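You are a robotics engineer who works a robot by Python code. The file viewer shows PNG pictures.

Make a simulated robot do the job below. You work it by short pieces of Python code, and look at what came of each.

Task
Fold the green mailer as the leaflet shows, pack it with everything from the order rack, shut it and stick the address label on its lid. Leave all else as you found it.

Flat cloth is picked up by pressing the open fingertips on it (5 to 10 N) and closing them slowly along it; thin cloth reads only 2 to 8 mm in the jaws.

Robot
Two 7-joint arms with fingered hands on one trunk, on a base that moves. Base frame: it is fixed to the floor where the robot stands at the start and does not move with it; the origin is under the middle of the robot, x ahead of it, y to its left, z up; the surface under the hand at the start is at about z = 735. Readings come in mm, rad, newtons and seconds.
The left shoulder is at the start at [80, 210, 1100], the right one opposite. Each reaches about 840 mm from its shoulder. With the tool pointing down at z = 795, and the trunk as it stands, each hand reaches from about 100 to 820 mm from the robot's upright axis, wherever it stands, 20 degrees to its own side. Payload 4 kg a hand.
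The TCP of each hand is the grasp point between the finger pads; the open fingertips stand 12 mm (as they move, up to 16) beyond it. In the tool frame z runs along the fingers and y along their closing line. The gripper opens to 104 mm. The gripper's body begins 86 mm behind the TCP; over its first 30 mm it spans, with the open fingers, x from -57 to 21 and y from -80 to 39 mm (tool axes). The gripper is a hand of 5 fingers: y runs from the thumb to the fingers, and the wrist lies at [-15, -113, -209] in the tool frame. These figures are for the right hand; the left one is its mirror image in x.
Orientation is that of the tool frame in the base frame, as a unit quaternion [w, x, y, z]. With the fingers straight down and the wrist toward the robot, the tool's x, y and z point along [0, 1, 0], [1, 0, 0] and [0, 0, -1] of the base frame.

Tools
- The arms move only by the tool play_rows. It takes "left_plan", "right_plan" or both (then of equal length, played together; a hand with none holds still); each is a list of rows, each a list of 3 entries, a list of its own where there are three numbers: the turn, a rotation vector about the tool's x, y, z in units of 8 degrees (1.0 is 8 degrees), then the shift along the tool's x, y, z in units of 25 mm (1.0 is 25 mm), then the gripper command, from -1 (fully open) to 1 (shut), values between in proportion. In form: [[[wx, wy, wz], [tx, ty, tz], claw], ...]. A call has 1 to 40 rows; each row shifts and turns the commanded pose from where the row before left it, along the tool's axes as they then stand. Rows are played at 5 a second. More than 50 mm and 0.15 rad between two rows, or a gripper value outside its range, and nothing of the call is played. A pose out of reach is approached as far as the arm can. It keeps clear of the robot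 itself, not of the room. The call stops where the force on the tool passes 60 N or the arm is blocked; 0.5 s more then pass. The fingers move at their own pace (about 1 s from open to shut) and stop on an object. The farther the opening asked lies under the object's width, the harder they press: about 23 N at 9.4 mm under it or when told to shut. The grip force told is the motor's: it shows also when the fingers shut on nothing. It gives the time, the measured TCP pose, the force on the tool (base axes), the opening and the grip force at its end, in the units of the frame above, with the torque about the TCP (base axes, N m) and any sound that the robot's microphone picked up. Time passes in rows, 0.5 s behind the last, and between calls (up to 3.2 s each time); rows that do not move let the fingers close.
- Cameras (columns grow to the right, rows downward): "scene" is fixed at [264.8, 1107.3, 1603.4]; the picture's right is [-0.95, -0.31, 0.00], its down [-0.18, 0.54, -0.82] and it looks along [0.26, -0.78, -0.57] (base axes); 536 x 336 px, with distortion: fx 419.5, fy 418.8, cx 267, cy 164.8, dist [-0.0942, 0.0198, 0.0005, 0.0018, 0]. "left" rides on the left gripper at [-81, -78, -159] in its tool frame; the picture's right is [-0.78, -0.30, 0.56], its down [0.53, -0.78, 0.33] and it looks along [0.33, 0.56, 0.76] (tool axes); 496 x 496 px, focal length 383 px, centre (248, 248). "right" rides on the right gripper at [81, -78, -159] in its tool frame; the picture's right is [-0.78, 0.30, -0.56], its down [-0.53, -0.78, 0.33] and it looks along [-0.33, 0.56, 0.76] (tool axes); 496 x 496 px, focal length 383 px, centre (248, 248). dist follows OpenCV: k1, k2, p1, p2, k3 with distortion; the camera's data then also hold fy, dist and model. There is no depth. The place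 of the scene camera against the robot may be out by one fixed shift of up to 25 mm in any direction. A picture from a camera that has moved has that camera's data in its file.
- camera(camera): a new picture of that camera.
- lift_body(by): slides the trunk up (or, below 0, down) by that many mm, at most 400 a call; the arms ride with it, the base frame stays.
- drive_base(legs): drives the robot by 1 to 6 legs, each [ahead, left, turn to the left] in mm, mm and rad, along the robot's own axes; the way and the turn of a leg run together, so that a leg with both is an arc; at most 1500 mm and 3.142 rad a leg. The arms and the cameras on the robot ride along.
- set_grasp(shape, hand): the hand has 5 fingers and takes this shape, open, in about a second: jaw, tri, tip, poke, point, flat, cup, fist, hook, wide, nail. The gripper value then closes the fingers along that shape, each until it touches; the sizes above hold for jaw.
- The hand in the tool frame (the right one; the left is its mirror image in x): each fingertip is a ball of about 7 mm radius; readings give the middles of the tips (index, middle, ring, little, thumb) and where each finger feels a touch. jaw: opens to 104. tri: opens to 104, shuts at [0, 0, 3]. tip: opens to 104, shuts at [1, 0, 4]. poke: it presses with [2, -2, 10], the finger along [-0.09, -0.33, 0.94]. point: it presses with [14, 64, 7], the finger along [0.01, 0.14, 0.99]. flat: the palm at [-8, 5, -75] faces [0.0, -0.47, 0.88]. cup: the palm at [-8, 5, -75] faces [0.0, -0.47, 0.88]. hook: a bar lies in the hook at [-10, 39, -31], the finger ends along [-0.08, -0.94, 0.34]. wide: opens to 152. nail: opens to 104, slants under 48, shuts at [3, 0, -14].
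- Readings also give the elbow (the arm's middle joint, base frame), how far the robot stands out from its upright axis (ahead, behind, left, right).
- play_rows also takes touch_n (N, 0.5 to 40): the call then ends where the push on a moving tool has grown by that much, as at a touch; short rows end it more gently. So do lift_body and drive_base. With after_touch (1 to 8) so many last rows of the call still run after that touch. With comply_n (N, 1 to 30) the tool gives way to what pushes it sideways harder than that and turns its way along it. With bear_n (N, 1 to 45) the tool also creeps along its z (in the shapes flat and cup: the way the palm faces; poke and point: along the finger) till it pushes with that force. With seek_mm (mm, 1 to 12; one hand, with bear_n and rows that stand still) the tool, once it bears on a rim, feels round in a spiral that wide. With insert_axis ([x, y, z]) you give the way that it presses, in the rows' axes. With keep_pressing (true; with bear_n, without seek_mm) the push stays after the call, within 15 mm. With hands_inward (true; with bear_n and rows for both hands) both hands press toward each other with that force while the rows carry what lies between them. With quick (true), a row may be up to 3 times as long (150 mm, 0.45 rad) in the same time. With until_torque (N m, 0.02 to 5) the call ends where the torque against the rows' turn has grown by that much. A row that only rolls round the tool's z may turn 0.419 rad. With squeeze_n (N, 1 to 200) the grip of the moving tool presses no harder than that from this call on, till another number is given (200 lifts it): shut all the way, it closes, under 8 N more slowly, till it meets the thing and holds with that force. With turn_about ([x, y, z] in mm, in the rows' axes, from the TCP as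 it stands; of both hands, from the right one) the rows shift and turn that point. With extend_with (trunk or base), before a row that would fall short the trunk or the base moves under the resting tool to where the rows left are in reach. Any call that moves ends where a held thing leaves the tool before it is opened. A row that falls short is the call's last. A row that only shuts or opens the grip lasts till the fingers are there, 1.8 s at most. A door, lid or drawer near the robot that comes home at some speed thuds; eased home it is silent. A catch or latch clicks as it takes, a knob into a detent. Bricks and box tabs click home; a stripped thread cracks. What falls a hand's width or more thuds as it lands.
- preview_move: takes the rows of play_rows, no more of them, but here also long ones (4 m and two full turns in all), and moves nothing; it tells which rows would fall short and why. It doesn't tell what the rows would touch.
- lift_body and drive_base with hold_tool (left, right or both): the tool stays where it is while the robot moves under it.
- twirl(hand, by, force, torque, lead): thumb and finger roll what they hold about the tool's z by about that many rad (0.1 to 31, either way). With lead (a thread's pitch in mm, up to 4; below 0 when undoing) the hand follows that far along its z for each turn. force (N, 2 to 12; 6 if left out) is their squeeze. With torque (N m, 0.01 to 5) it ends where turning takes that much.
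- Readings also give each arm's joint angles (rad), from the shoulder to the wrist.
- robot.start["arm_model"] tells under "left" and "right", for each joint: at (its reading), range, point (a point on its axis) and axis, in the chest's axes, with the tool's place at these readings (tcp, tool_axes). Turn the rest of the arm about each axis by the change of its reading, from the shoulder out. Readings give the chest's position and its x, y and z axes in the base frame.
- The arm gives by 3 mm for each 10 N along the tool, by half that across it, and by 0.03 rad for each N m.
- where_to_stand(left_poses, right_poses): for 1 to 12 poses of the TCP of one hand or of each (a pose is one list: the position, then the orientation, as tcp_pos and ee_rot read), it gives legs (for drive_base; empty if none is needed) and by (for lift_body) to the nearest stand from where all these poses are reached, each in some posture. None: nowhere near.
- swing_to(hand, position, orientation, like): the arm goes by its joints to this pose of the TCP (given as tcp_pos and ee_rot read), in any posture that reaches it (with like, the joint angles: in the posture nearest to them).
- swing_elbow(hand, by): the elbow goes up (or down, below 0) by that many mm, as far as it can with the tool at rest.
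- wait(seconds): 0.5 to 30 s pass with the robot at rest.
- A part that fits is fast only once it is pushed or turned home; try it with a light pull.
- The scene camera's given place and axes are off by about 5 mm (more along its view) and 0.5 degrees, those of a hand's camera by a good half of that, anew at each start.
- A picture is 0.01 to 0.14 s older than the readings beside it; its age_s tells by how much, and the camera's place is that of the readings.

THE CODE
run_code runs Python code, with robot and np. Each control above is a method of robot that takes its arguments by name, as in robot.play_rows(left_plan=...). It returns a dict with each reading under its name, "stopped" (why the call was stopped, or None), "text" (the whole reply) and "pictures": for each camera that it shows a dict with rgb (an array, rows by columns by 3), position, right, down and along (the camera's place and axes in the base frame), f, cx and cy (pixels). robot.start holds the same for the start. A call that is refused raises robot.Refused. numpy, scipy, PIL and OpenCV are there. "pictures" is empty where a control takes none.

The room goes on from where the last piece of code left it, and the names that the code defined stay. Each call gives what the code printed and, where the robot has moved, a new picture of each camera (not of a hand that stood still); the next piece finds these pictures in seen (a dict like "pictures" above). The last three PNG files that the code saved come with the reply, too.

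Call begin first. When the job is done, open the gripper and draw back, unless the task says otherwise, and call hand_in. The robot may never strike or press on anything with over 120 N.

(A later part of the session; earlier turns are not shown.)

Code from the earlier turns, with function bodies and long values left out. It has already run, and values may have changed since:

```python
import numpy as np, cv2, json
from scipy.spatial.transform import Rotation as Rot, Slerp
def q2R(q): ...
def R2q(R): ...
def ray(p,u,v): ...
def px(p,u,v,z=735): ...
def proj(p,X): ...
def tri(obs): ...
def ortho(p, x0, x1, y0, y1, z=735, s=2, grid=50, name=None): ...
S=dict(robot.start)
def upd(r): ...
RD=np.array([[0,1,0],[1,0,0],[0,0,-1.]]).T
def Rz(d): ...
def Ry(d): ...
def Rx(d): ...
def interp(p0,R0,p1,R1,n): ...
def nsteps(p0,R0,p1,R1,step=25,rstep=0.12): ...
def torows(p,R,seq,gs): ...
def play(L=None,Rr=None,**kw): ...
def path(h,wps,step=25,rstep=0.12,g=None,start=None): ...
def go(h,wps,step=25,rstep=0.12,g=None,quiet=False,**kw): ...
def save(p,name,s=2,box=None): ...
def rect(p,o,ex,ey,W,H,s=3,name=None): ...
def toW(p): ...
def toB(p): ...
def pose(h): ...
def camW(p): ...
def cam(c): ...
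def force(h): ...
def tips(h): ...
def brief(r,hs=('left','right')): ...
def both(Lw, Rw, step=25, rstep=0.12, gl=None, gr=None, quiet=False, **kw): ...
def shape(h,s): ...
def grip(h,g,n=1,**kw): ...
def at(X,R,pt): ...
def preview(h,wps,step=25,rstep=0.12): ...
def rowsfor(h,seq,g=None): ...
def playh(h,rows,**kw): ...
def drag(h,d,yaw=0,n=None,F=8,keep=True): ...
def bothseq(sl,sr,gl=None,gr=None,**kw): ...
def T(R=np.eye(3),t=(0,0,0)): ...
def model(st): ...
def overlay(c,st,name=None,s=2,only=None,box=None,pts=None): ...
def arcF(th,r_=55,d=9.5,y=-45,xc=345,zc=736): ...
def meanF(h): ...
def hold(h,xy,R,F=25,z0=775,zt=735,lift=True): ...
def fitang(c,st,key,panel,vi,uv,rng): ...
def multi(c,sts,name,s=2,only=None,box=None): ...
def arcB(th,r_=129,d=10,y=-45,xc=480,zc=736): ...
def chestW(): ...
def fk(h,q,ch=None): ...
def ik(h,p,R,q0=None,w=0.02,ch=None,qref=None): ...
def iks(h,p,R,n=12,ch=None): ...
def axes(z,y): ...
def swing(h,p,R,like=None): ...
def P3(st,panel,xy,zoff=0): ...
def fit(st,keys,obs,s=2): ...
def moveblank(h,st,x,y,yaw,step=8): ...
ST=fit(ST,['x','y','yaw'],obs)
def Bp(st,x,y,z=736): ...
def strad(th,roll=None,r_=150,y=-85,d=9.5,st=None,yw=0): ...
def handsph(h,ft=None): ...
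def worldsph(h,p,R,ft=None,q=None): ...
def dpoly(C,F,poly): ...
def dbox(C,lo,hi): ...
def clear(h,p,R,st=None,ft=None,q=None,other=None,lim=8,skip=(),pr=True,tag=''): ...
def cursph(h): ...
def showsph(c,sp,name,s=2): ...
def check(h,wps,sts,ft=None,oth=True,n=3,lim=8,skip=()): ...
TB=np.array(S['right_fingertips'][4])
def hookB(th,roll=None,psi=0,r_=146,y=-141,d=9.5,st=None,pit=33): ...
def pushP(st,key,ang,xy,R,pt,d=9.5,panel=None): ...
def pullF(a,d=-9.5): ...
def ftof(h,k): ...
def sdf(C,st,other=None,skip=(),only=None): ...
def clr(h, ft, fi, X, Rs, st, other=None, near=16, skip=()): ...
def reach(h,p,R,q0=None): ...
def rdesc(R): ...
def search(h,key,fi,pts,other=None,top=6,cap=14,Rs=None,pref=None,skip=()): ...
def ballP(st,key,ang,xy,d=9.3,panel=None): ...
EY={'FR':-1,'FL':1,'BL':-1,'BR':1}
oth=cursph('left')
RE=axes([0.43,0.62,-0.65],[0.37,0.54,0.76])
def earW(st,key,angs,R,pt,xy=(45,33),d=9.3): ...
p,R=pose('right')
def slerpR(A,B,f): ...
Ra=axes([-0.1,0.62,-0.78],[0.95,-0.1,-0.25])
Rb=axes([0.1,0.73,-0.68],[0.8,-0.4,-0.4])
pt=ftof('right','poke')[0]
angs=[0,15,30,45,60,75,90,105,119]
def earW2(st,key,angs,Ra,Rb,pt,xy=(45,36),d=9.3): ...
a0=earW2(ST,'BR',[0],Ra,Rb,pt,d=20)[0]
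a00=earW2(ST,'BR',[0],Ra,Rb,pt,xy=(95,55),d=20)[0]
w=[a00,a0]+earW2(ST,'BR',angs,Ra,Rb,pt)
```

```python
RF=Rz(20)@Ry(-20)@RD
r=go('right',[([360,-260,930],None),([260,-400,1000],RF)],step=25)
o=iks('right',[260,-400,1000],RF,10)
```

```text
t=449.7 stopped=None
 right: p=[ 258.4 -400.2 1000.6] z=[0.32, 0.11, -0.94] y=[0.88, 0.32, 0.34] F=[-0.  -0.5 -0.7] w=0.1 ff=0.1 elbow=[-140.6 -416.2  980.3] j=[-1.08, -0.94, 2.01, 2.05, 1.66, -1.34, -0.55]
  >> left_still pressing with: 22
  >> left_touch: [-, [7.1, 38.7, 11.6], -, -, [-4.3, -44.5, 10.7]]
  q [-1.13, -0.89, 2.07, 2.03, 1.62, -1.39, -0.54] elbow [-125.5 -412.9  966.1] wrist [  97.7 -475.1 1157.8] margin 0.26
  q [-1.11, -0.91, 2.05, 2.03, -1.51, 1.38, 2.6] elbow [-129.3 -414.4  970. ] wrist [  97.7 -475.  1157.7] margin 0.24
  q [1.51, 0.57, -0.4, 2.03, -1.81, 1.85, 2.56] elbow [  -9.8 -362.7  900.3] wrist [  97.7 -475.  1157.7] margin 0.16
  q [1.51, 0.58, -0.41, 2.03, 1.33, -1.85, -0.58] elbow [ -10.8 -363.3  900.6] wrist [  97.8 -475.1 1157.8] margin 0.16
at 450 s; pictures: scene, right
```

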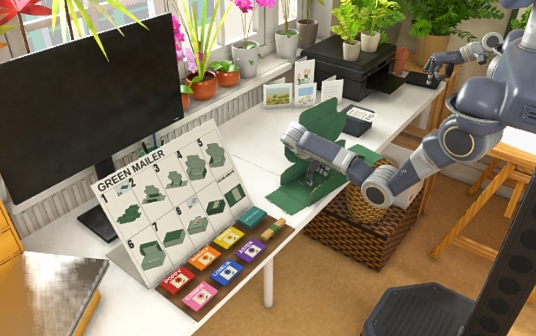

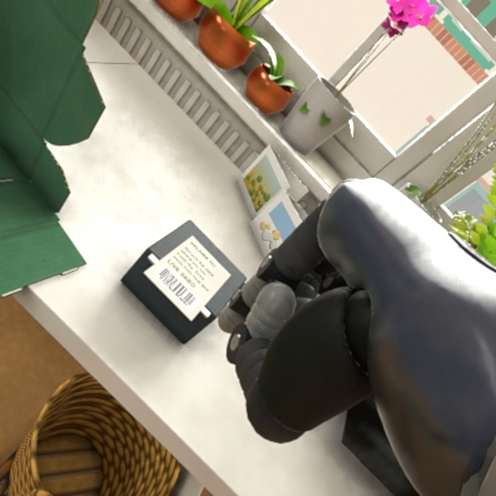

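```python
def swingcheck(h,q1,st):
    q0=np.array(S[h+'_joint angles']);o=cursph('left' if h=='right' else 'right');m=1e3
    for f in np.linspace(0,1,11):
        q=q0+(np.array(q1)-q0)*f;p,R,_=fk(h,q);C,r_,n=worldsph(h,p,R,None,q);d=(sdf(C,st,o)-r_).min();m=min(m,d);print(p,round(d),end='; ')
    print();return m
pT=[330,-330,1000];s_=ik('right',np.array(pT,float),RF,[1.1,.6,-.6,2,.9,-1.6,-.3]);print(np.round(s_[0],2),s_[1])
if swingcheck('right',s_[0],ST)>50: r=swing('right',pT,RF,s_[0])
```

```text
[ 1.4  0.6 -0.6  2.1  1.1 -1.6 -0.4] 0.010791548085131494
[ 256.3 -398.4 1001.2] 235; [ 223.7 -374.6  931.5] 216; [ 212.  -330.1  891. ] 200; [ 223.7 -282.8  880.2] 184; [ 251.9 -246.3  894.4] 168; [ 285.6 -227.2  925. ] 164; [ 315.5 -225.   961.7] 179; [ 336.3 -235.9  994.1] 205; [ 346.5 -257.2 1013.7] 211; [ 345.4 -288.3 1015.9] 205; [ 330. -330. 1000.] 193; 
Traceback (most recent call last):
  File "code74", line 8, in <module>
    if swingcheck('right',s_[0],ST)>50: r=swing('right',pT,RF,s_[0])
                                          ~~~~~^^^^^^^^^^^^^^^^^^^^^
  File "code43", line 5, in swing
    r=upd(robot.swing_to(**a));brief(r,(h,));return r
          ~~~~~~~~~~~~~~^^^^^
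Refused: it found no way there; nothing moved
at 450 s; pictures: scene
```

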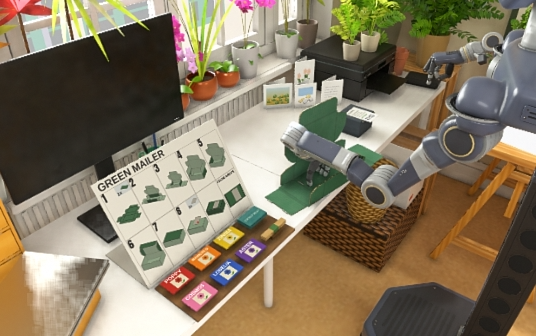

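```python
q0=np.array(S['right_joint angles']);q1=s_[0]
for f in(0.5,1.0):
    q=q0+(q1-q0)*f;p,R,_=fk('right',q)
    try:r=swing('right',p,R,q)
    except robot.Refused as e:print(f,e)
```

```text
t=451.8 stopped=None
 right: p=[ 286.4 -225.9  925.6] z=[0.33, 0.7, -0.63] y=[0.89, -0.02, 0.45] F=[0.1 0.4 0.5] w=0.1 ff=0.1 elbow=[-179.9 -367.1  960.8] j=[-0.81, -0.82, 1.13, 2.09, 1.87, -0.75, -0.5]
  >> left_still pressing with: 22
  >> left_touch: [-, [6.8, 38.1, 11.8], -, -, [-3.1, -43.6, 11.0]]
1.0 it found no way there; nothing moved
at 452 s; pictures: scene, right
```

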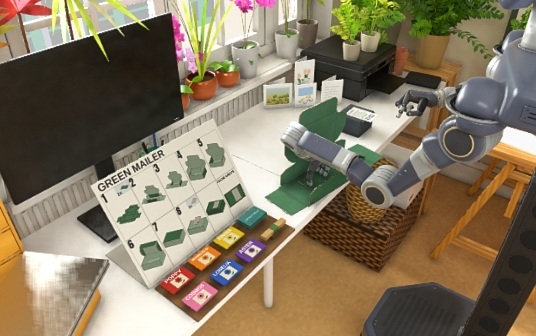

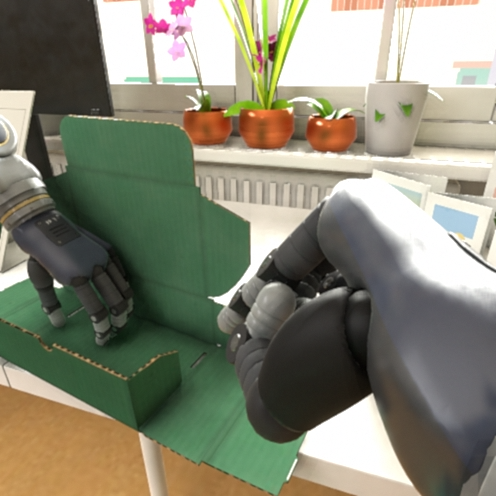

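```python
r=upd(robot.swing_elbow(hand='right',by=-150));brief(r,('right',))
p,R=pose('right');o=iks('right',p,R,14)
```

```text
t=453.9 stopped=None
 right: p=[ 285.5 -225.8  925.2] z=[0.33, 0.7, -0.63] y=[0.89, -0.02, 0.45] F=[-0.1  0.5 -1.1] w=0.1 ff=0.1 elbow=[ -78.  -191.   868.6] j=[0.18, -0.18, 0.65, 2.09, 1.4, -1.48, -0.45]
  >> left_still pressing with: 22
  >> left_touch: [-, [7.2, 37.0, 12.2], -, -, [-4.1, -43.9, 11.1]]
  >> right hand out of reach, approached as far as the arm can: row 1
  q [-0.47, -0.4, 1.11, 2.09, 1.55, -1.21, -0.42] elbow [-131.2 -255.5  886.9] wrist [ 119.1 -380.8  996.9] margin 0.48
  q [-0.55, -0.48, 1.14, 2.09, -1.55, 1.12, 2.72] elbow [-144.4 -275.7  896.9] wrist [ 119.  -380.7  996.9] margin 0.28
at 454 s; pictures: scene
```

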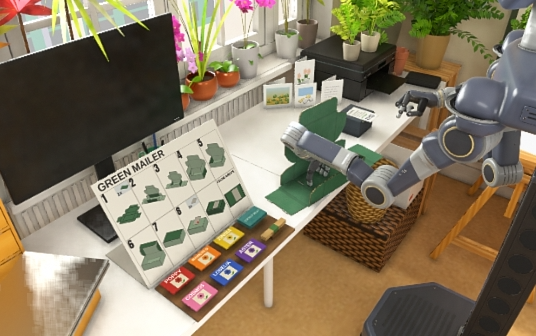

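```python
r=go('right',[([400,-215,925],None)],step=15)
r=go('right',[([450,-225,900],axes([0.1,0.62,-0.78],[0.97,-0.05,0.05]))],step=15)
pt=np.array(S['right_fingertips'][0]);print(pt)
pt=ftof('right','poke')[0]
a0=earW2(ST,'BR',[0],Ra,Rb,pt,d=20)[0];a00=earW2(ST,'BR',[0],Ra,Rb,pt,xy=(75,90),d=20)[0]
w=[a00,earW2(ST,'BR',[0],Ra,Rb,pt,xy=(62,55),d=20)[0],a0]+earW2(ST,'BR',angs,Ra,Rb,pt)
check('right',w,[ST]*3+[dict(ST,BR=a) for a in angs],n=3);preview('right',w)
```

```text
t=456.0 stopped=None
 right: p=[ 402.3 -215.6  924.3] z=[0.33, 0.7, -0.63] y=[0.89, -0.02, 0.45] F=[ 0.6  0.2 -0.2] w=0.1 ff=0.1 elbow=[  19.3 -206.3  861.7] j=[0.08, 0.16, 0.54, 1.83, 1.13, -1.37, -0.39]
  >> left_still pressing with: 22
  >> left_touch: [-, [6.7, 38.6, 11.7], -, -, [-3.3, -43.7, 11.6]]
t=457.3 stopped=None
 right: p=[ 447.9 -223.5  900. ] z=[0.1, 0.62, -0.78] y=[1.0, -0.07, 0.07] F=[-0.3  0.1  0.3] w=0.1 ff=0.1 elbow=[ 105.7 -216.9  883.7] j=[0.09, 0.45, 0.42, 1.67, 0.64, -1.57, -0.06]
  >> left_still pressing with: 22
  >> left_touch: [[-9.9, 40.0, 12.0], [7.2, 39.0, 11.9], -, -, [-3.8, -43.4, 11.1]]
[ 2.3 -0.3  3.1]
0 [ 471.1 -209.7  827.7] err 0 mar 0.76 clear
1 [ 473.8 -197.   792.7] err 0 mar 0.91 clear
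2 [ 477.2 -180.3  773.7] err 0 mar 0.95 clear
3 [ 466.7 -178.3  773.6] err 0 mar 0.92 BR/index3:-1 BR/thumb2:6 BR/thumb3:7
4 [ 454.6 -176.9  773.5] err 0 mar 0.89 BR/index3:-1 BR/thumb2:8
5 [ 443.3 -172.4  773.3] err 0 mar 0.86 BR/index3:-1
6 [ 433.5 -165.2  773.2] err 0 mar 0.83 BR/index3:-1
7 [ 425.9 -155.7  773.1] err 0 mar 0.82 BR/index3:0
8 [ 420.9 -144.6  773. ] err 0 mar 0.82 BR/index3:0
9 [ 419.  -132.7  772.9] err 0 mar 0.83 BR/index3:0
10 [ 420.3 -120.6  772.9] err 0 mar 0.85 BR/index3:0
11 [ 424.2 -110.1  772.9] err 0 mar 0.87 BR/index3:1 BR/index2:7
every row is in reach
at 457 s; pictures: scene, right
```

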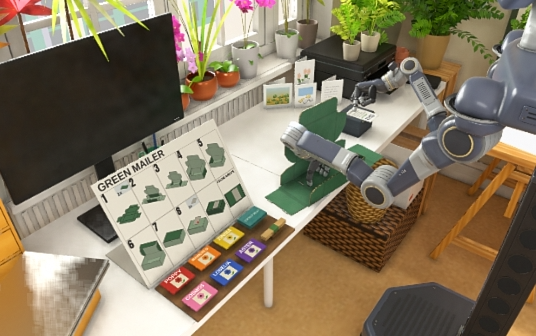

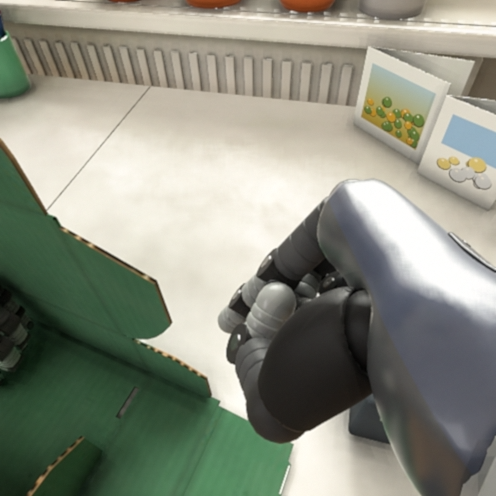

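```python
r=go('right',w[:3],step=12,touch_n=4)
if not r['stopped']:
    r=go('right',w[3:],step=7);print(meanF('right'),S['right_fingertips'][0])
    multi(cam('left'),[dict(ST,BR=a) for a in(110,120,130)],'a.png',3,only=['B','BR','slot01','slot0-1','slot1-1'],box=(0,0,300,250))
    r=go('right',earW2(ST,'BR',[105,90,75,62],Ra,Rb,pt),step=8,quiet=True)
    p,R=pose('right');r=go('right',[(p+[-10,-30,40],R),([400,-200,880],Rz(45)@Ry(-15)@RD)],step=15,quiet=True)
    multi(cam('left'),[dict(ST,BR=a) for a in(70,80,90)],'b.png',3,only=['B','BR','slot01','slot0-1','slot1-1'],box=(0,0,300,250))
    overlay(cam('right'),dict(ST,BR=85),'c.png')
```

```text
t=464.1 stopped=None
 right: p=[ 478.8 -182.3  774.5] z=[-0.1, 0.62, -0.78] y=[0.97, -0.12, -0.23] F=[0.3 0.4 0.2] w=0.1 ff=0.0 elbow=[ 108.  -207.7  887.7] j=[0.0, 0.48, 0.35, 1.29, 0.46, -1.36, 0.06]
  >> left_still pressing with: 22
  >> left_touch: [[-9.2, 41.1, 12.8], [7.3, 38.0, 12.5], -, -, [-3.5, -42.5, 10.6]]
t=468.2 stopped=None
 right: p=[ 422.1 -109.3  772.3] z=[0.1, 0.73, -0.68] y=[0.82, -0.45, -0.36] F=[-0.1  0.2 -0.5] w=0.1 ff=0.2 elbow=[  11.4 -203.9  862.1] j=[-0.26, 0.15, 0.3, 1.65, 0.33, -1.19, 0.81]
  >> left_still pressing with: 22
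  >> left_touch: [[-8.9, 41.0, 12.6], [7.1, 37.7, 12.3], -, -, [-4.5, -44.4, 12.7]]
  >> right_touch: [[5.4, 3.0, 10.5], -, -, -, -]
[-0.7 -0.4 -0.1] [2.0, 2.0, 3.8]
at 475 s; pictures: scene, right, a.png, b.png, c.png
```

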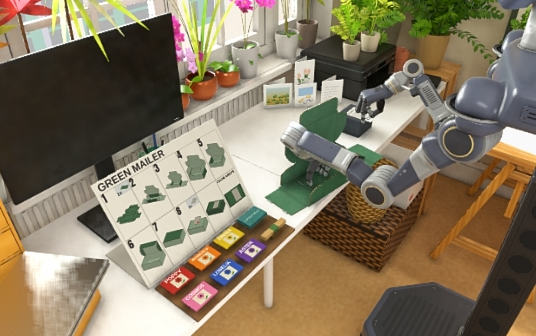

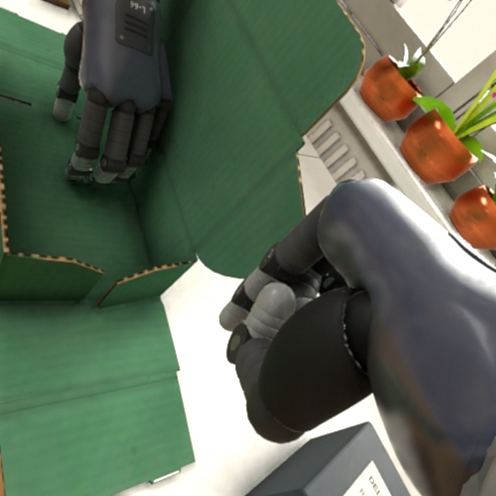

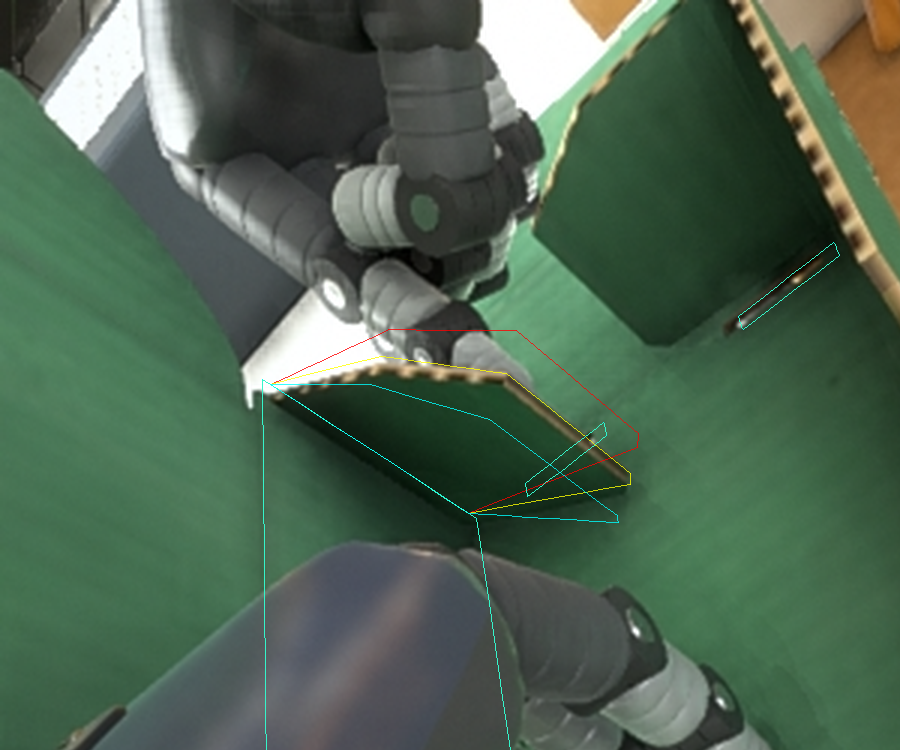

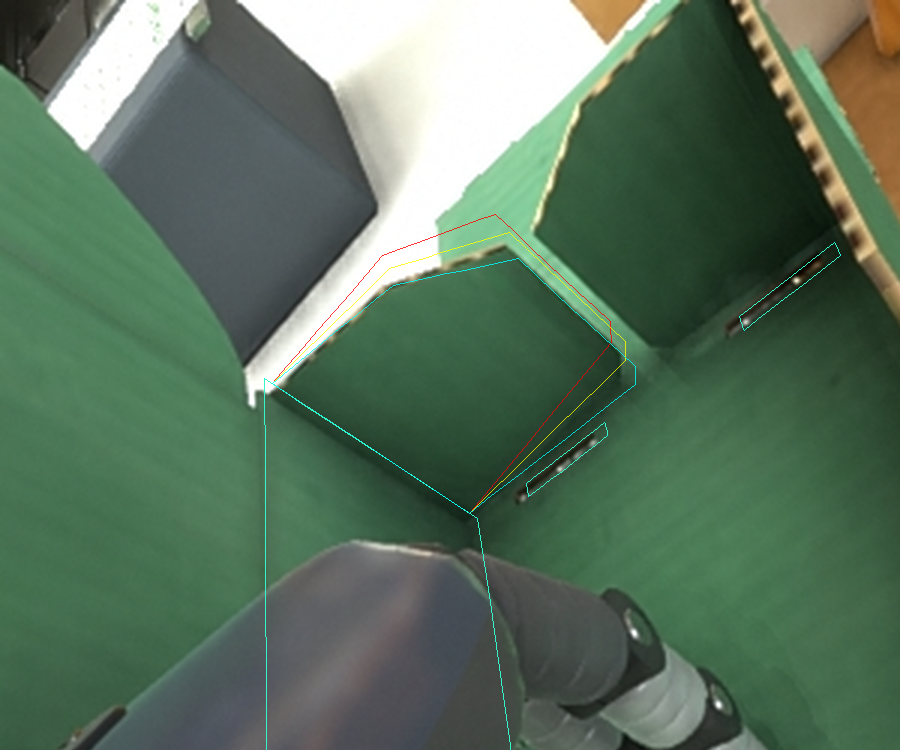

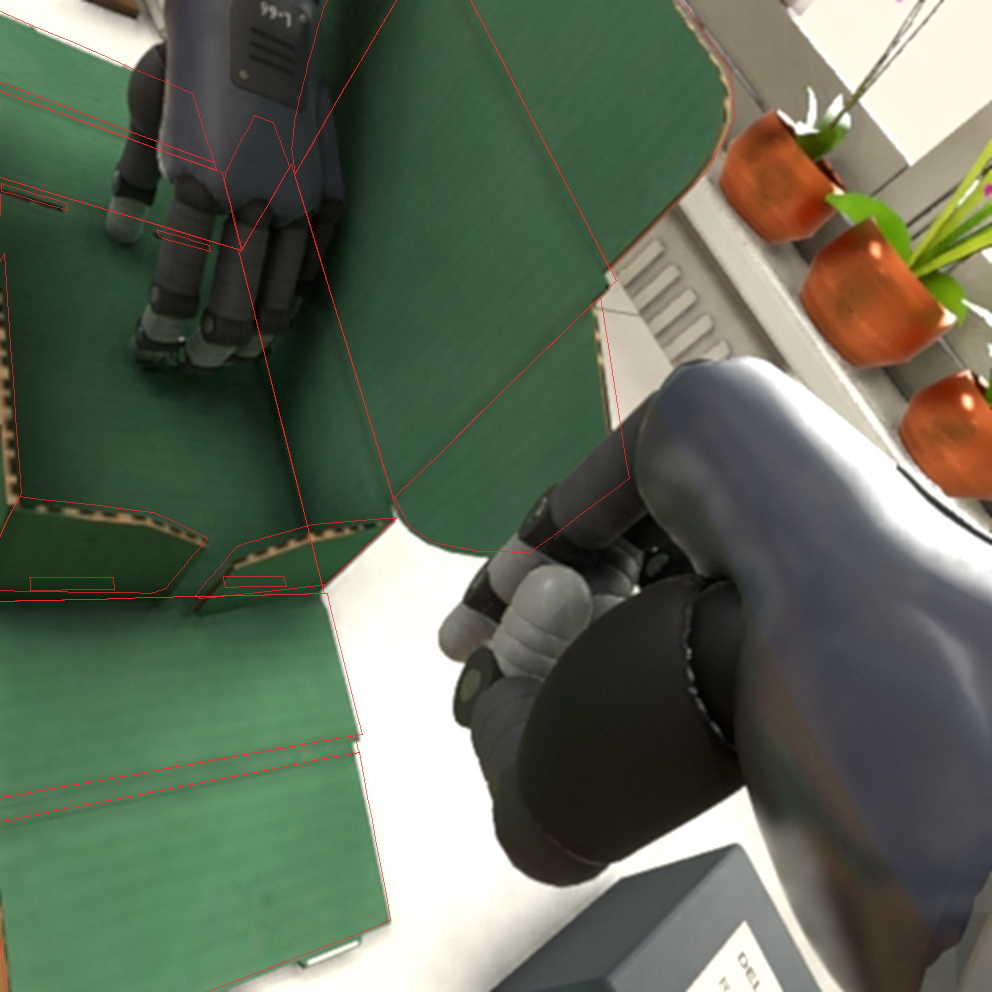

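```python
ST.update(FR=86,BR=82,B=90,F=90)
def mirror(w,st):
    Q=Rz(st['yaw']);M=Q@np.diag([1,-1,1.])@Q.T;c=np.array([st['x'],st['y'],0]);return (c+M@(np.array(w[0],float)-c),M@w[1]@np.diag([-1,1,1.]))
def mirR(R,st): return mirror(([0,0,0],R),st)[1]
p,R=pose('left')
r=go('left',[(p+[0,0,12],R),(p+[-8,15,95],R),([380,190,880],Rz(-50)@Ry(-15)@RD)],step=15)
shape('right','jaw');grip('right',-0.2,2);shape('left','nail');grip('left',-0.15,2)
RHr=Rz(ST['yaw']+80)@RD;ph=Bp(ST,-8,-25,749.5)
w=[(ph+[-10,-30,110],RHr),(ph+[0,0,80],RHr),(ph+[0,0,25],RHr),(ph,RHr)]
check('right',w,ST,skip=('base',));preview('right',w)
oth=worldsph('right',ph,RHr,ftof('right','jaw-.2'),ik('right',ph,RHr)[0])
TBL=ftof('left','nail-.15')[4];REL=mirR(RE,ST)
a0=earW(ST,'FL',[0],REL,TBL,d=28)[0];angs=[0,15,30,45,60,75,90,105,120]
wl=[(a0[0]+[-10,0,35],REL),a0]+earW(ST,'FL',angs,REL,TBL)
check('left',wl,[ST,ST]+[dict(ST,FL=a) for a in angs],n=2,oth=oth);preview('left',wl)
```

```text
t=479.5 stopped=None
 left: p=[378.2 188.6 870.3] z=[0.16, -0.19, -0.97] y=[0.62, -0.74, 0.25] F=[-0.3 -0.  -1.1] w=62.6 ff=0.1 elbow=[ 72.7 190.9 876.5] j=[-0.02, 0.35, 0.49, 1.82, 0.72, -1.79, -1.04]
0 [399.  -66.1 859.5] err 0 mar 0.81 DR/little3:-2 DR/little2:-2 DR/ring2:6
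1 [409.  -36.1 829.5] err 0 mar 0.89 clear
2 [409.  -36.1 774.5] err 0 mar 0.93 clear
3 [409.  -36.1 749.5] err 0 mar 0.94 table/index3:2 table/middle3:2 table/thumb3:3
every row is in reach
0 [352.8 123.7 828.4] err 0 mar 0.41 clear
1 [362.8 123.7 793.4] err 0 mar 0.49 clear
2 [381.2 120.2 793.4] err 0 mar 0.52 FL/thumb3:0 FL/thumb2:7
3 [393.1 118.8 793.4] err 0 mar 0.52 FL/thumb3:1
4 [404.2 114.4 793.4] err 0 mar 0.53 FL/thumb3:1
5 [413.9 107.2 793.4] err 0 mar 0.54 FL/thumb3:1
6 [421.3  97.8 793.4] err 0 mar 0.56 FL/thumb3:1
7 [426.1  86.8 793.4] err 0 mar 0.57 FL/thumb3:1
8 [427.8  75.  793.4] err 0 mar 0.59 FL/thumb3:1
9 [426.4  63.  793.4] err 0 mar 0.61 FL/thumb3:1
10 [422.   51.9 793.4] err 0 mar 0.63 FL/thumb3:0
every row is in reach
at 485 s; pictures: scene, right, left
```

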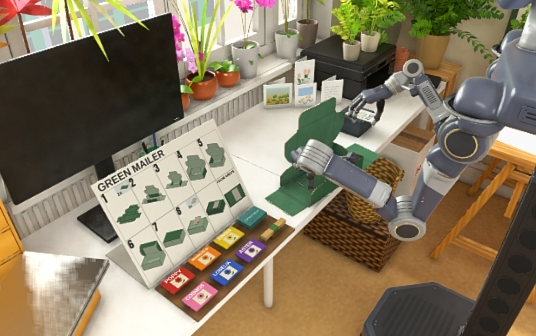

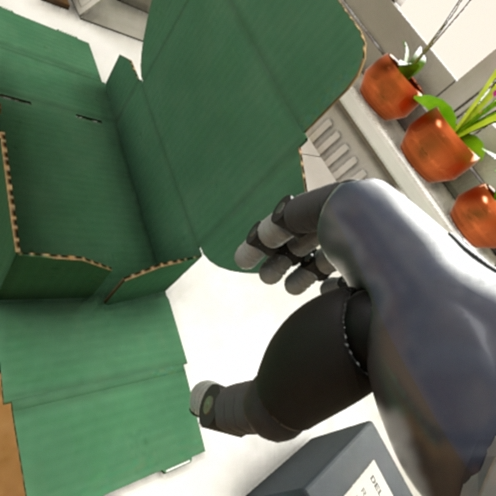

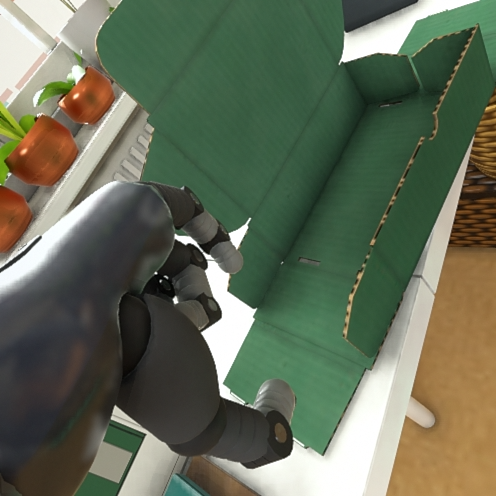

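```python
w=[([360,-170,870],RHr),(ph+[-25,-20,110],RHr),(ph+[0,0,80],RHr),(ph+[0,0,25],RHr)]
check('right',w,ST,skip=('base',))
r=go('right',w,step=18,quiet=True)
r=hold('right',ph[:2],RHr,20)
r=go('left',wl[:2],step=18,quiet=True)
overlay(cam('right'),ST,'a.png');overlay(cam('left'),ST,'b.png')
```

```text
0 [ 360. -170.  870.] err 0 mar 0.75 clear
1 [384.  -56.1 859.5] err 0 mar 0.87 clear
2 [409.  -36.1 829.5] err 0 mar 0.90 clear
3 [409.  -36.1 774.5] err 0 mar 0.93 clear
t=493.6 stopped=None
 right: p=[408.7 -35.1 749.6] z=[0.0, -0.0, -1.0] y=[0.36, 0.93, 0.0] F=[-3.8 -0.8 21.7] w=65.2 ff=0.9 elbow=[  96.4 -201.1  882.2] j=[-0.14, 0.44, -0.04, 1.33, 0.56, -1.42, -1.01]
  >> left_mean force: [0.16, -0.17, -0.1]
  >> right_mean force: [-2.37, 0.39, 17.02]
  >> right_still pressing with: 20
  >> right_touch: [[9.4, 41.6, 12.2], [-8.6, 36.2, 11.7], -, -, [5.2, -44.8, 11.8]]
[[418.3   3.2 745.4]
 [432.1  -4.6 746.2]
 [447.6  -7.9 749.4]
 [463.1 -12.6 761.2]
 [393.3 -72.2 745.3]]
at 497 s; pictures: scene, right, left, a.png, b.png
```

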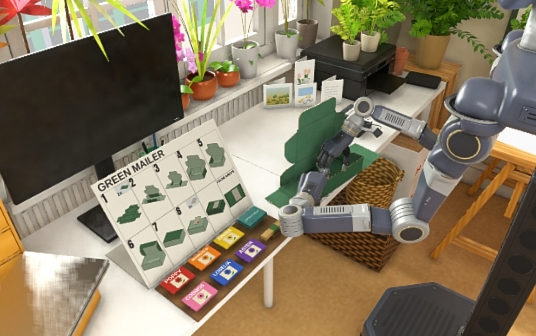

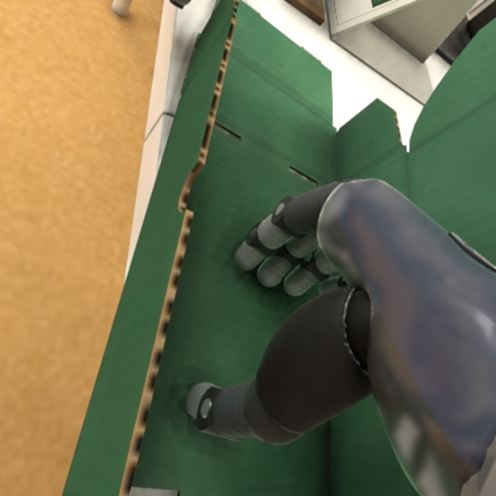

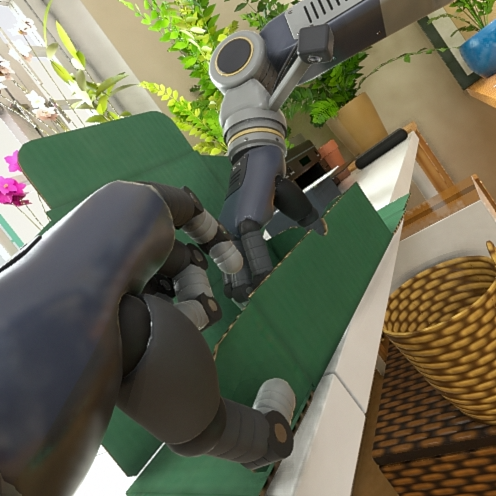

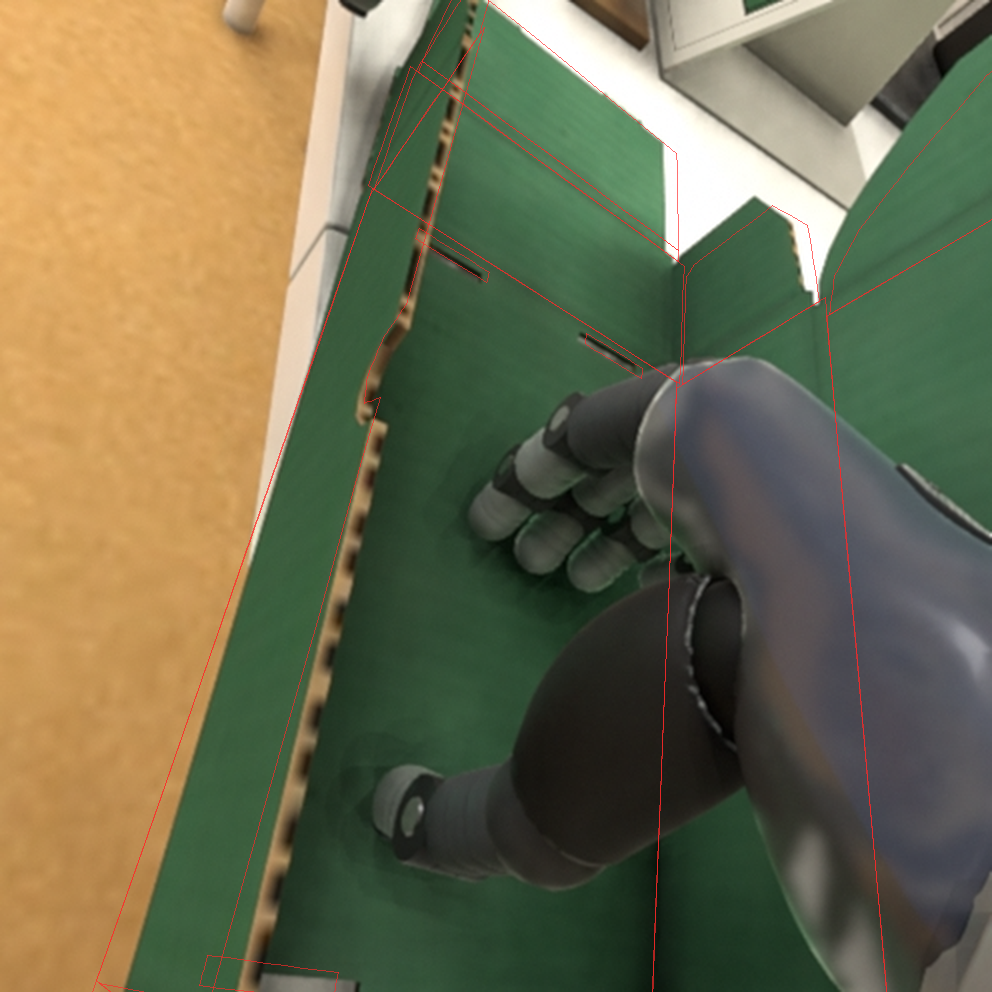

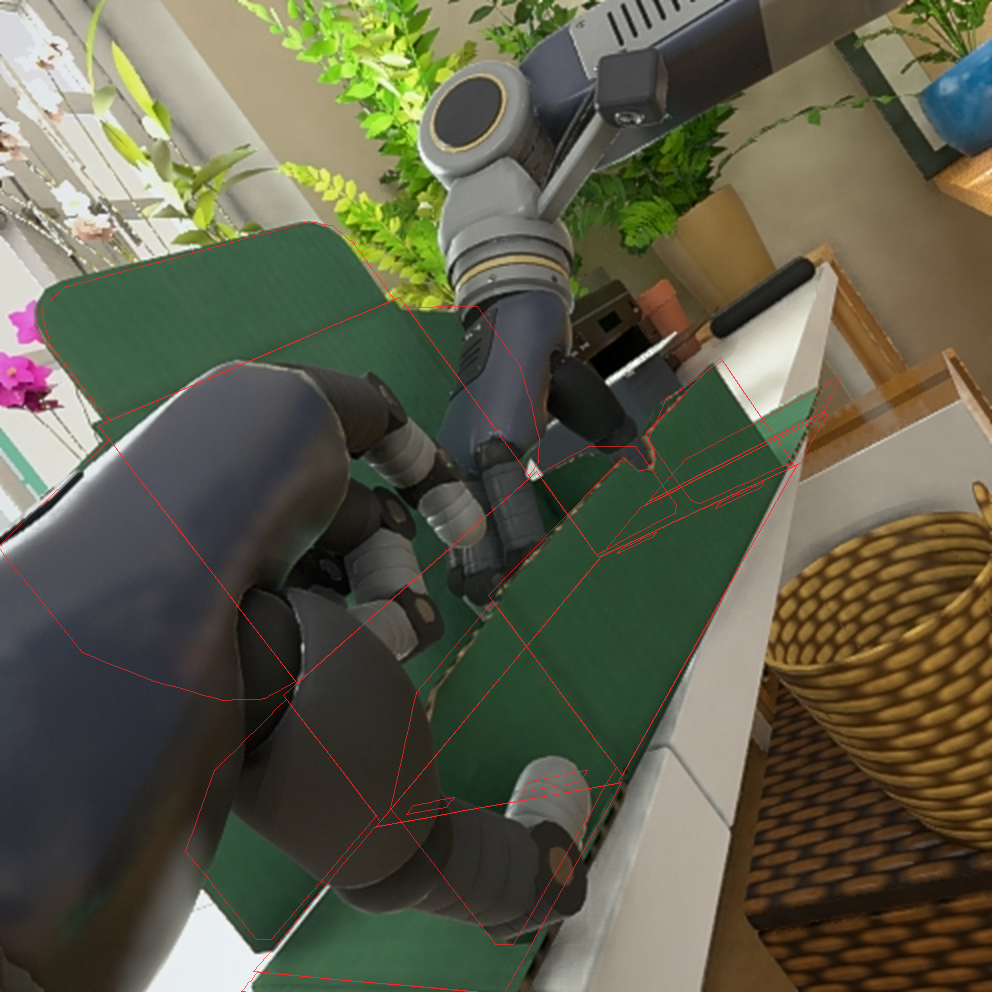

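```python
cr,cl=cam('right'),cam('left')
obs=[(cr,'base',(21.5,103),(581,336)),(cr,'base',(49,103),(635,368)),(cr,'base',(-21.5,103),(481,276)),(cr,'base',(-21.5,-99),(356,982)),(cr,'IL',(63,-61),(663,143)),(cr,'F',(65,11),(380,422)),
     (cl,'F',(65,105),(715,365)),(cl,'BL',(61.5,-3),(262,953))]
ST=fit(ST,['x','y','yaw','F'],obs)
REL=mirR(RE,dict(ST,yaw=-10.8));REL=Rz(ST['yaw']+10.8)@REL
wl=earW(ST,'FL',angs,REL,TBL)
r=go('left',wl,step=7);print(meanF('left'))
multi(cam('right'),[dict(ST,FL=a) for a in(110,120,130)],'a.png',3,only=['F','FL','slot01','slot11'],box=(100,0,400,250))
r=go('left',earW(ST,'FL',[105,90,75,60],REL,TBL),step=8,quiet=True)
multi(cam('right'),[dict(ST,FL=a) for a in(70,80,90)],'b.png',3,only=['F','FL','slot01','slot11'],box=(100,0,400,250))
```

```text
{'x': 422.5, 'y': -14.3, 'yaw': -8.7, 'F': 89.8} res [-0.1, -1.6, 1.1, -0.9, 0.2, -0.8, 0.8, 2.1, 0.9, -0.4, 1.3, -2.1, -0.4, -2.4, 2.7, -0.5]
t=500.9 stopped=None
 left: p=[419.9  51.4 795.1] z=[0.21, -0.73, -0.65] y=[0.17, -0.63, 0.76] F=[1.4 0.8 0.5] w=59.7 ff=0.0 elbow=[ 90.3 182.5 879.5] j=[-0.13, 0.41, 0.52, 1.03, 1.3, -1.61, -1.76]
  >> left_touch: [-, -, -, -, [-6.6, -38.0, 3.8]]
  >> right_still pressing with: 20
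  >> right_touch: [[10.5, 41.7, 12.6], [-8.3, 36.4, 11.6], -, -, [4.7, -45.6, 11.3]]
[ 0.5  0.7 -0. ]
at 504 s; pictures: scene, left, a.png, b.png
```

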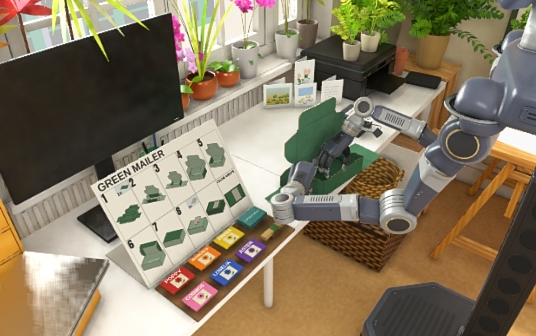

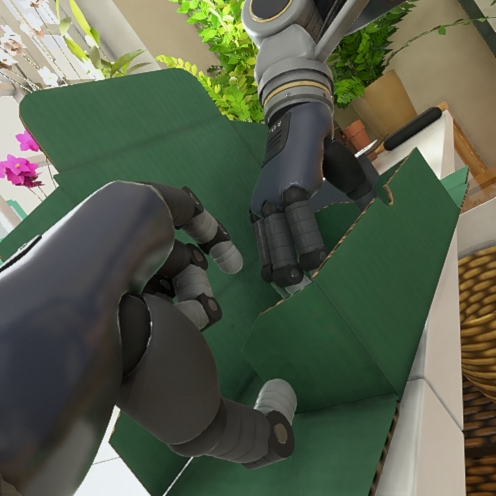

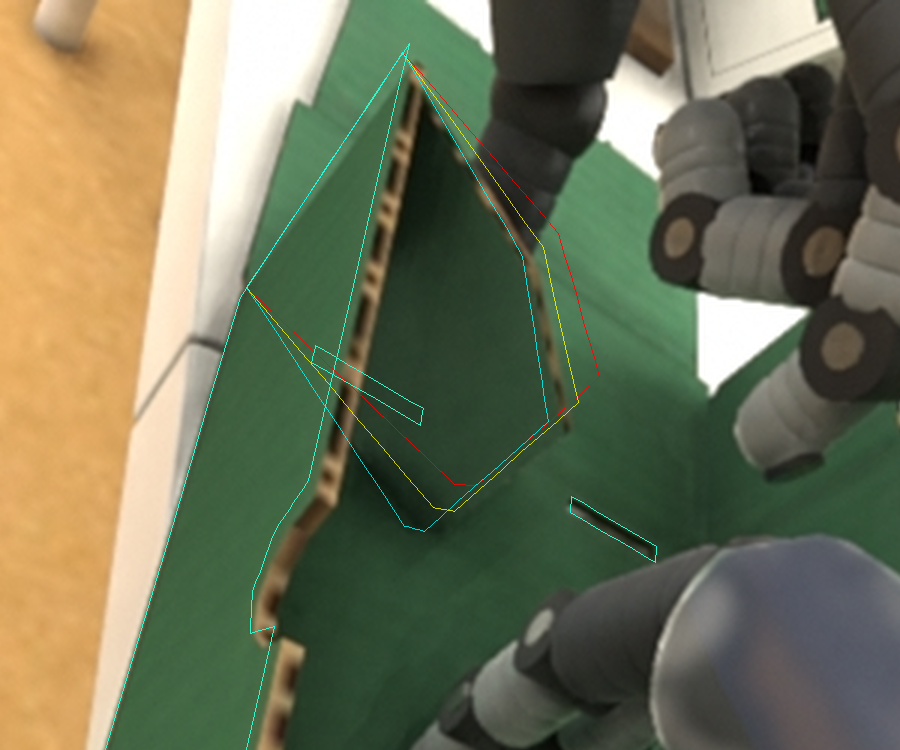

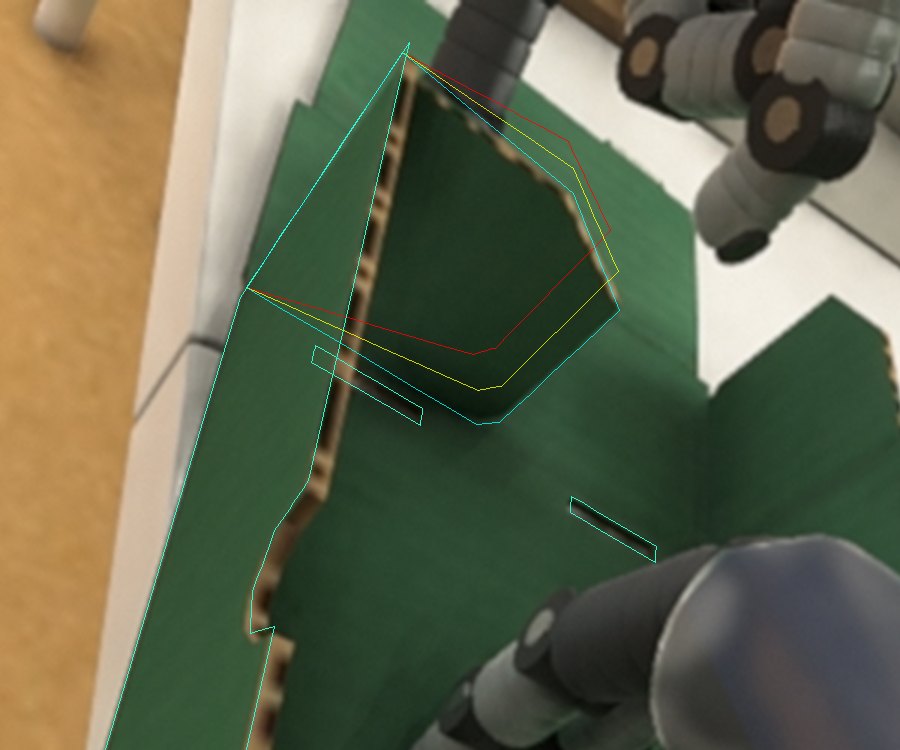

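```python
ST.update(FL=87,F=90.5)
p,R=pose('left')
st0=dict(ST,yaw=-10.8);dR=Rz(ST['yaw']+10.8);RaL=dR@mirR(Ra,st0);RbL=dR@mirR(Rb,st0)
r=go('left',[(p+[-5,40,45],R),([420,190,870],Rz(-50)@Ry(-25)@RD)],step=18)
shape('left','poke');ptL=ftof('left','poke')[0]
angs=[0,15,30,45,60,75,90,105,121]
w=[earW2(ST,'BL',[0],RaL,RbL,ptL,xy=(75,90),d=-10)[0],earW2(ST,'BL',[0],RaL,RbL,ptL,xy=(72,62),d=20)[0],earW2(ST,'BL',[0],RaL,RbL,ptL,d=20)[0]]+earW2(ST,'BL',angs,RaL,RbL,ptL)
check('left',w,[ST]*3+[dict(ST,BL=a) for a in angs],ft=ftof('left','poke'),n=3,lim=12);preview('left',w)
```

```text
t=506.8 stopped=None
 left: p=[420.8 189.2 869.2] z=[0.27, -0.33, -0.9] y=[0.58, -0.69, 0.43] F=[-0.7 -1.1 -0.1] w=59.6 ff=0.1 elbow=[ 83.1 196.9 875.4] j=[0.03, 0.38, 0.49, 1.65, 0.89, -1.66, -1.16]
  >> right_still pressing with: 20
  >> right_touch: [[10.2, 41.0, 11.6], [-7.8, 35.8, 12.3], -, -, [5.5, -46.0, 11.1]]
0 [506.  159.  827.6] err 0 mar 0.78 clear
1 [535.2 151.5 799.6] err 0 mar 0.72 clear
2 [531.2 124.8 773.6] err 0 mar 0.71 BL/index3:11 BL/thumb2:9 BL/thumb3:10
3 [520.6 126.4 773.6] err 0 mar 0.78 BL/index3:0 BL/thumb2:7 BL/thumb3:8
4 [508.7 129.1 773.5] err 0 mar 0.88 BL/index3:0 BL/thumb2:8 BL/thumb3:9
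5 [496.5 128.7 773.5] err 0 mar 0.94 BL/index3:0 BL/thumb2:10 BL/thumb3:11
6 [484.9 125.1 773.4] err 0 mar 0.95 BL/index3:0 BL/thumb2:12 BL/index2:12
7 [474.6 118.7 773.4] err 0 mar 0.95 BL/index3:0
8 [466.2 109.9 773.4] err 0 mar 0.96 BL/index3:0 BL/index2:12
9 [460.4  99.3 773.3] err 0 mar 0.96 BL/index3:0 BL/index2:10
10 [457.6  87.5 773.3] err 0 mar 0.96 BL/index3:0 BL/index2:9
11 [458.   74.7 773.3] err 0 mar 0.97 BL/index3:0 BL/index2:6
every row is in reach
at 508 s; pictures: scene, left
```

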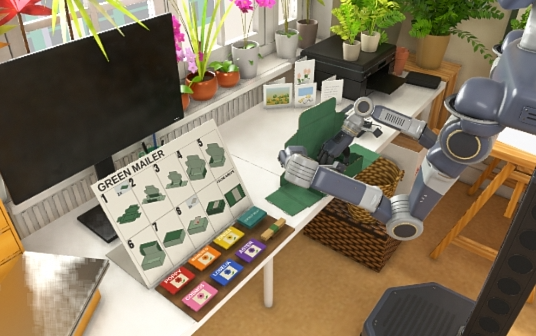

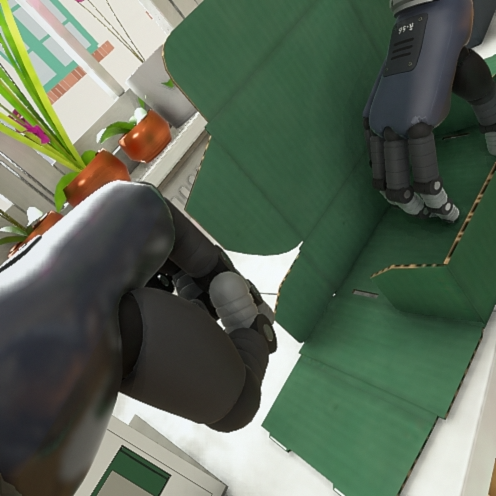

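```python
upd(robot.wait(seconds=1.5));print(S['left_fingertips'])
r=go('left',w[:3],step=12,touch_n=4)
if not r['stopped']:
    r=go('left',w[3:],step=7);print(meanF('left'),S['left_fingertips'][0])
    multi(cam('right'),[dict(ST,BL=a) for a in(110,120,130)],'a.png',3,only=['B','BL','slot01','slot11'],box=(196,0,496,250))
    r=go('left',earW2(ST,'BL',[105,90,75,62],RaL,RbL,ptL),step=8,quiet=True)
    p,R=pose('left');r=go('left',[(p+[0,30,40],R),([430,170,880],Rz(-55)@Ry(-15)@RD)],step=15,quiet=True)
    multi(cam('right'),[dict(ST,BL=a) for a in(70,80,90)],'b.png',3,only=['B','BL','slot01','slot11'],box=(196,0,496,250))
    overlay(cam('left'),dict(ST,BL=85),'c.png')
```

```text
[[-0.4, -1.5, 2.7], [9.2, -2.5, -47.3], [25.3, -6.7, -54.6], [37.3, -9.1, -61.1], [-5.3, -2.9, -41.1]]
t=517.4 stopped=None
 left: p=[529.  124.3 774. ] z=[-0.31, -0.54, -0.78] y=[0.95, -0.21, -0.23] F=[-0.4  0.6  0.6] w=0.2 ff=0.1 elbow=[195.9 185.8 941.2] j=[-0.04, 0.82, 0.46, 0.78, 0.36, -1.38, -0.28]
  >> right_still pressing with: 20
  >> right_touch: [[10.2, 40.6, 11.9], [-7.9, 36.3, 12.5], -, -, [4.9, -45.1, 10.9]]
t=521.3 stopped=None
 left: p=[458.   75.7 773.2] z=[-0.14, -0.72, -0.68] y=[0.92, 0.16, -0.36] F=[ 0.8  0.9 -0.1] w=0.2 ff=0.1 elbow=[ 92.  157.  882.6] j=[-0.35, 0.44, 0.55, 1.36, 0.38, -1.36, 0.34]
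  >> left_touch: [[-5.0, 2.1, 9.9], -, -, -, -]
  >> right_still pressing with: 20
  >> right_touch: [[9.9, 41.2, 11.4], [-7.8, 37.3, 11.9], -, -, [5.6, -45.1, 11.1]]
[-0.2  0.7  0.1] [-1.9, -0.9, 3.5]
at 528 s; pictures: scene, left, a.png, b.png, c.png
```

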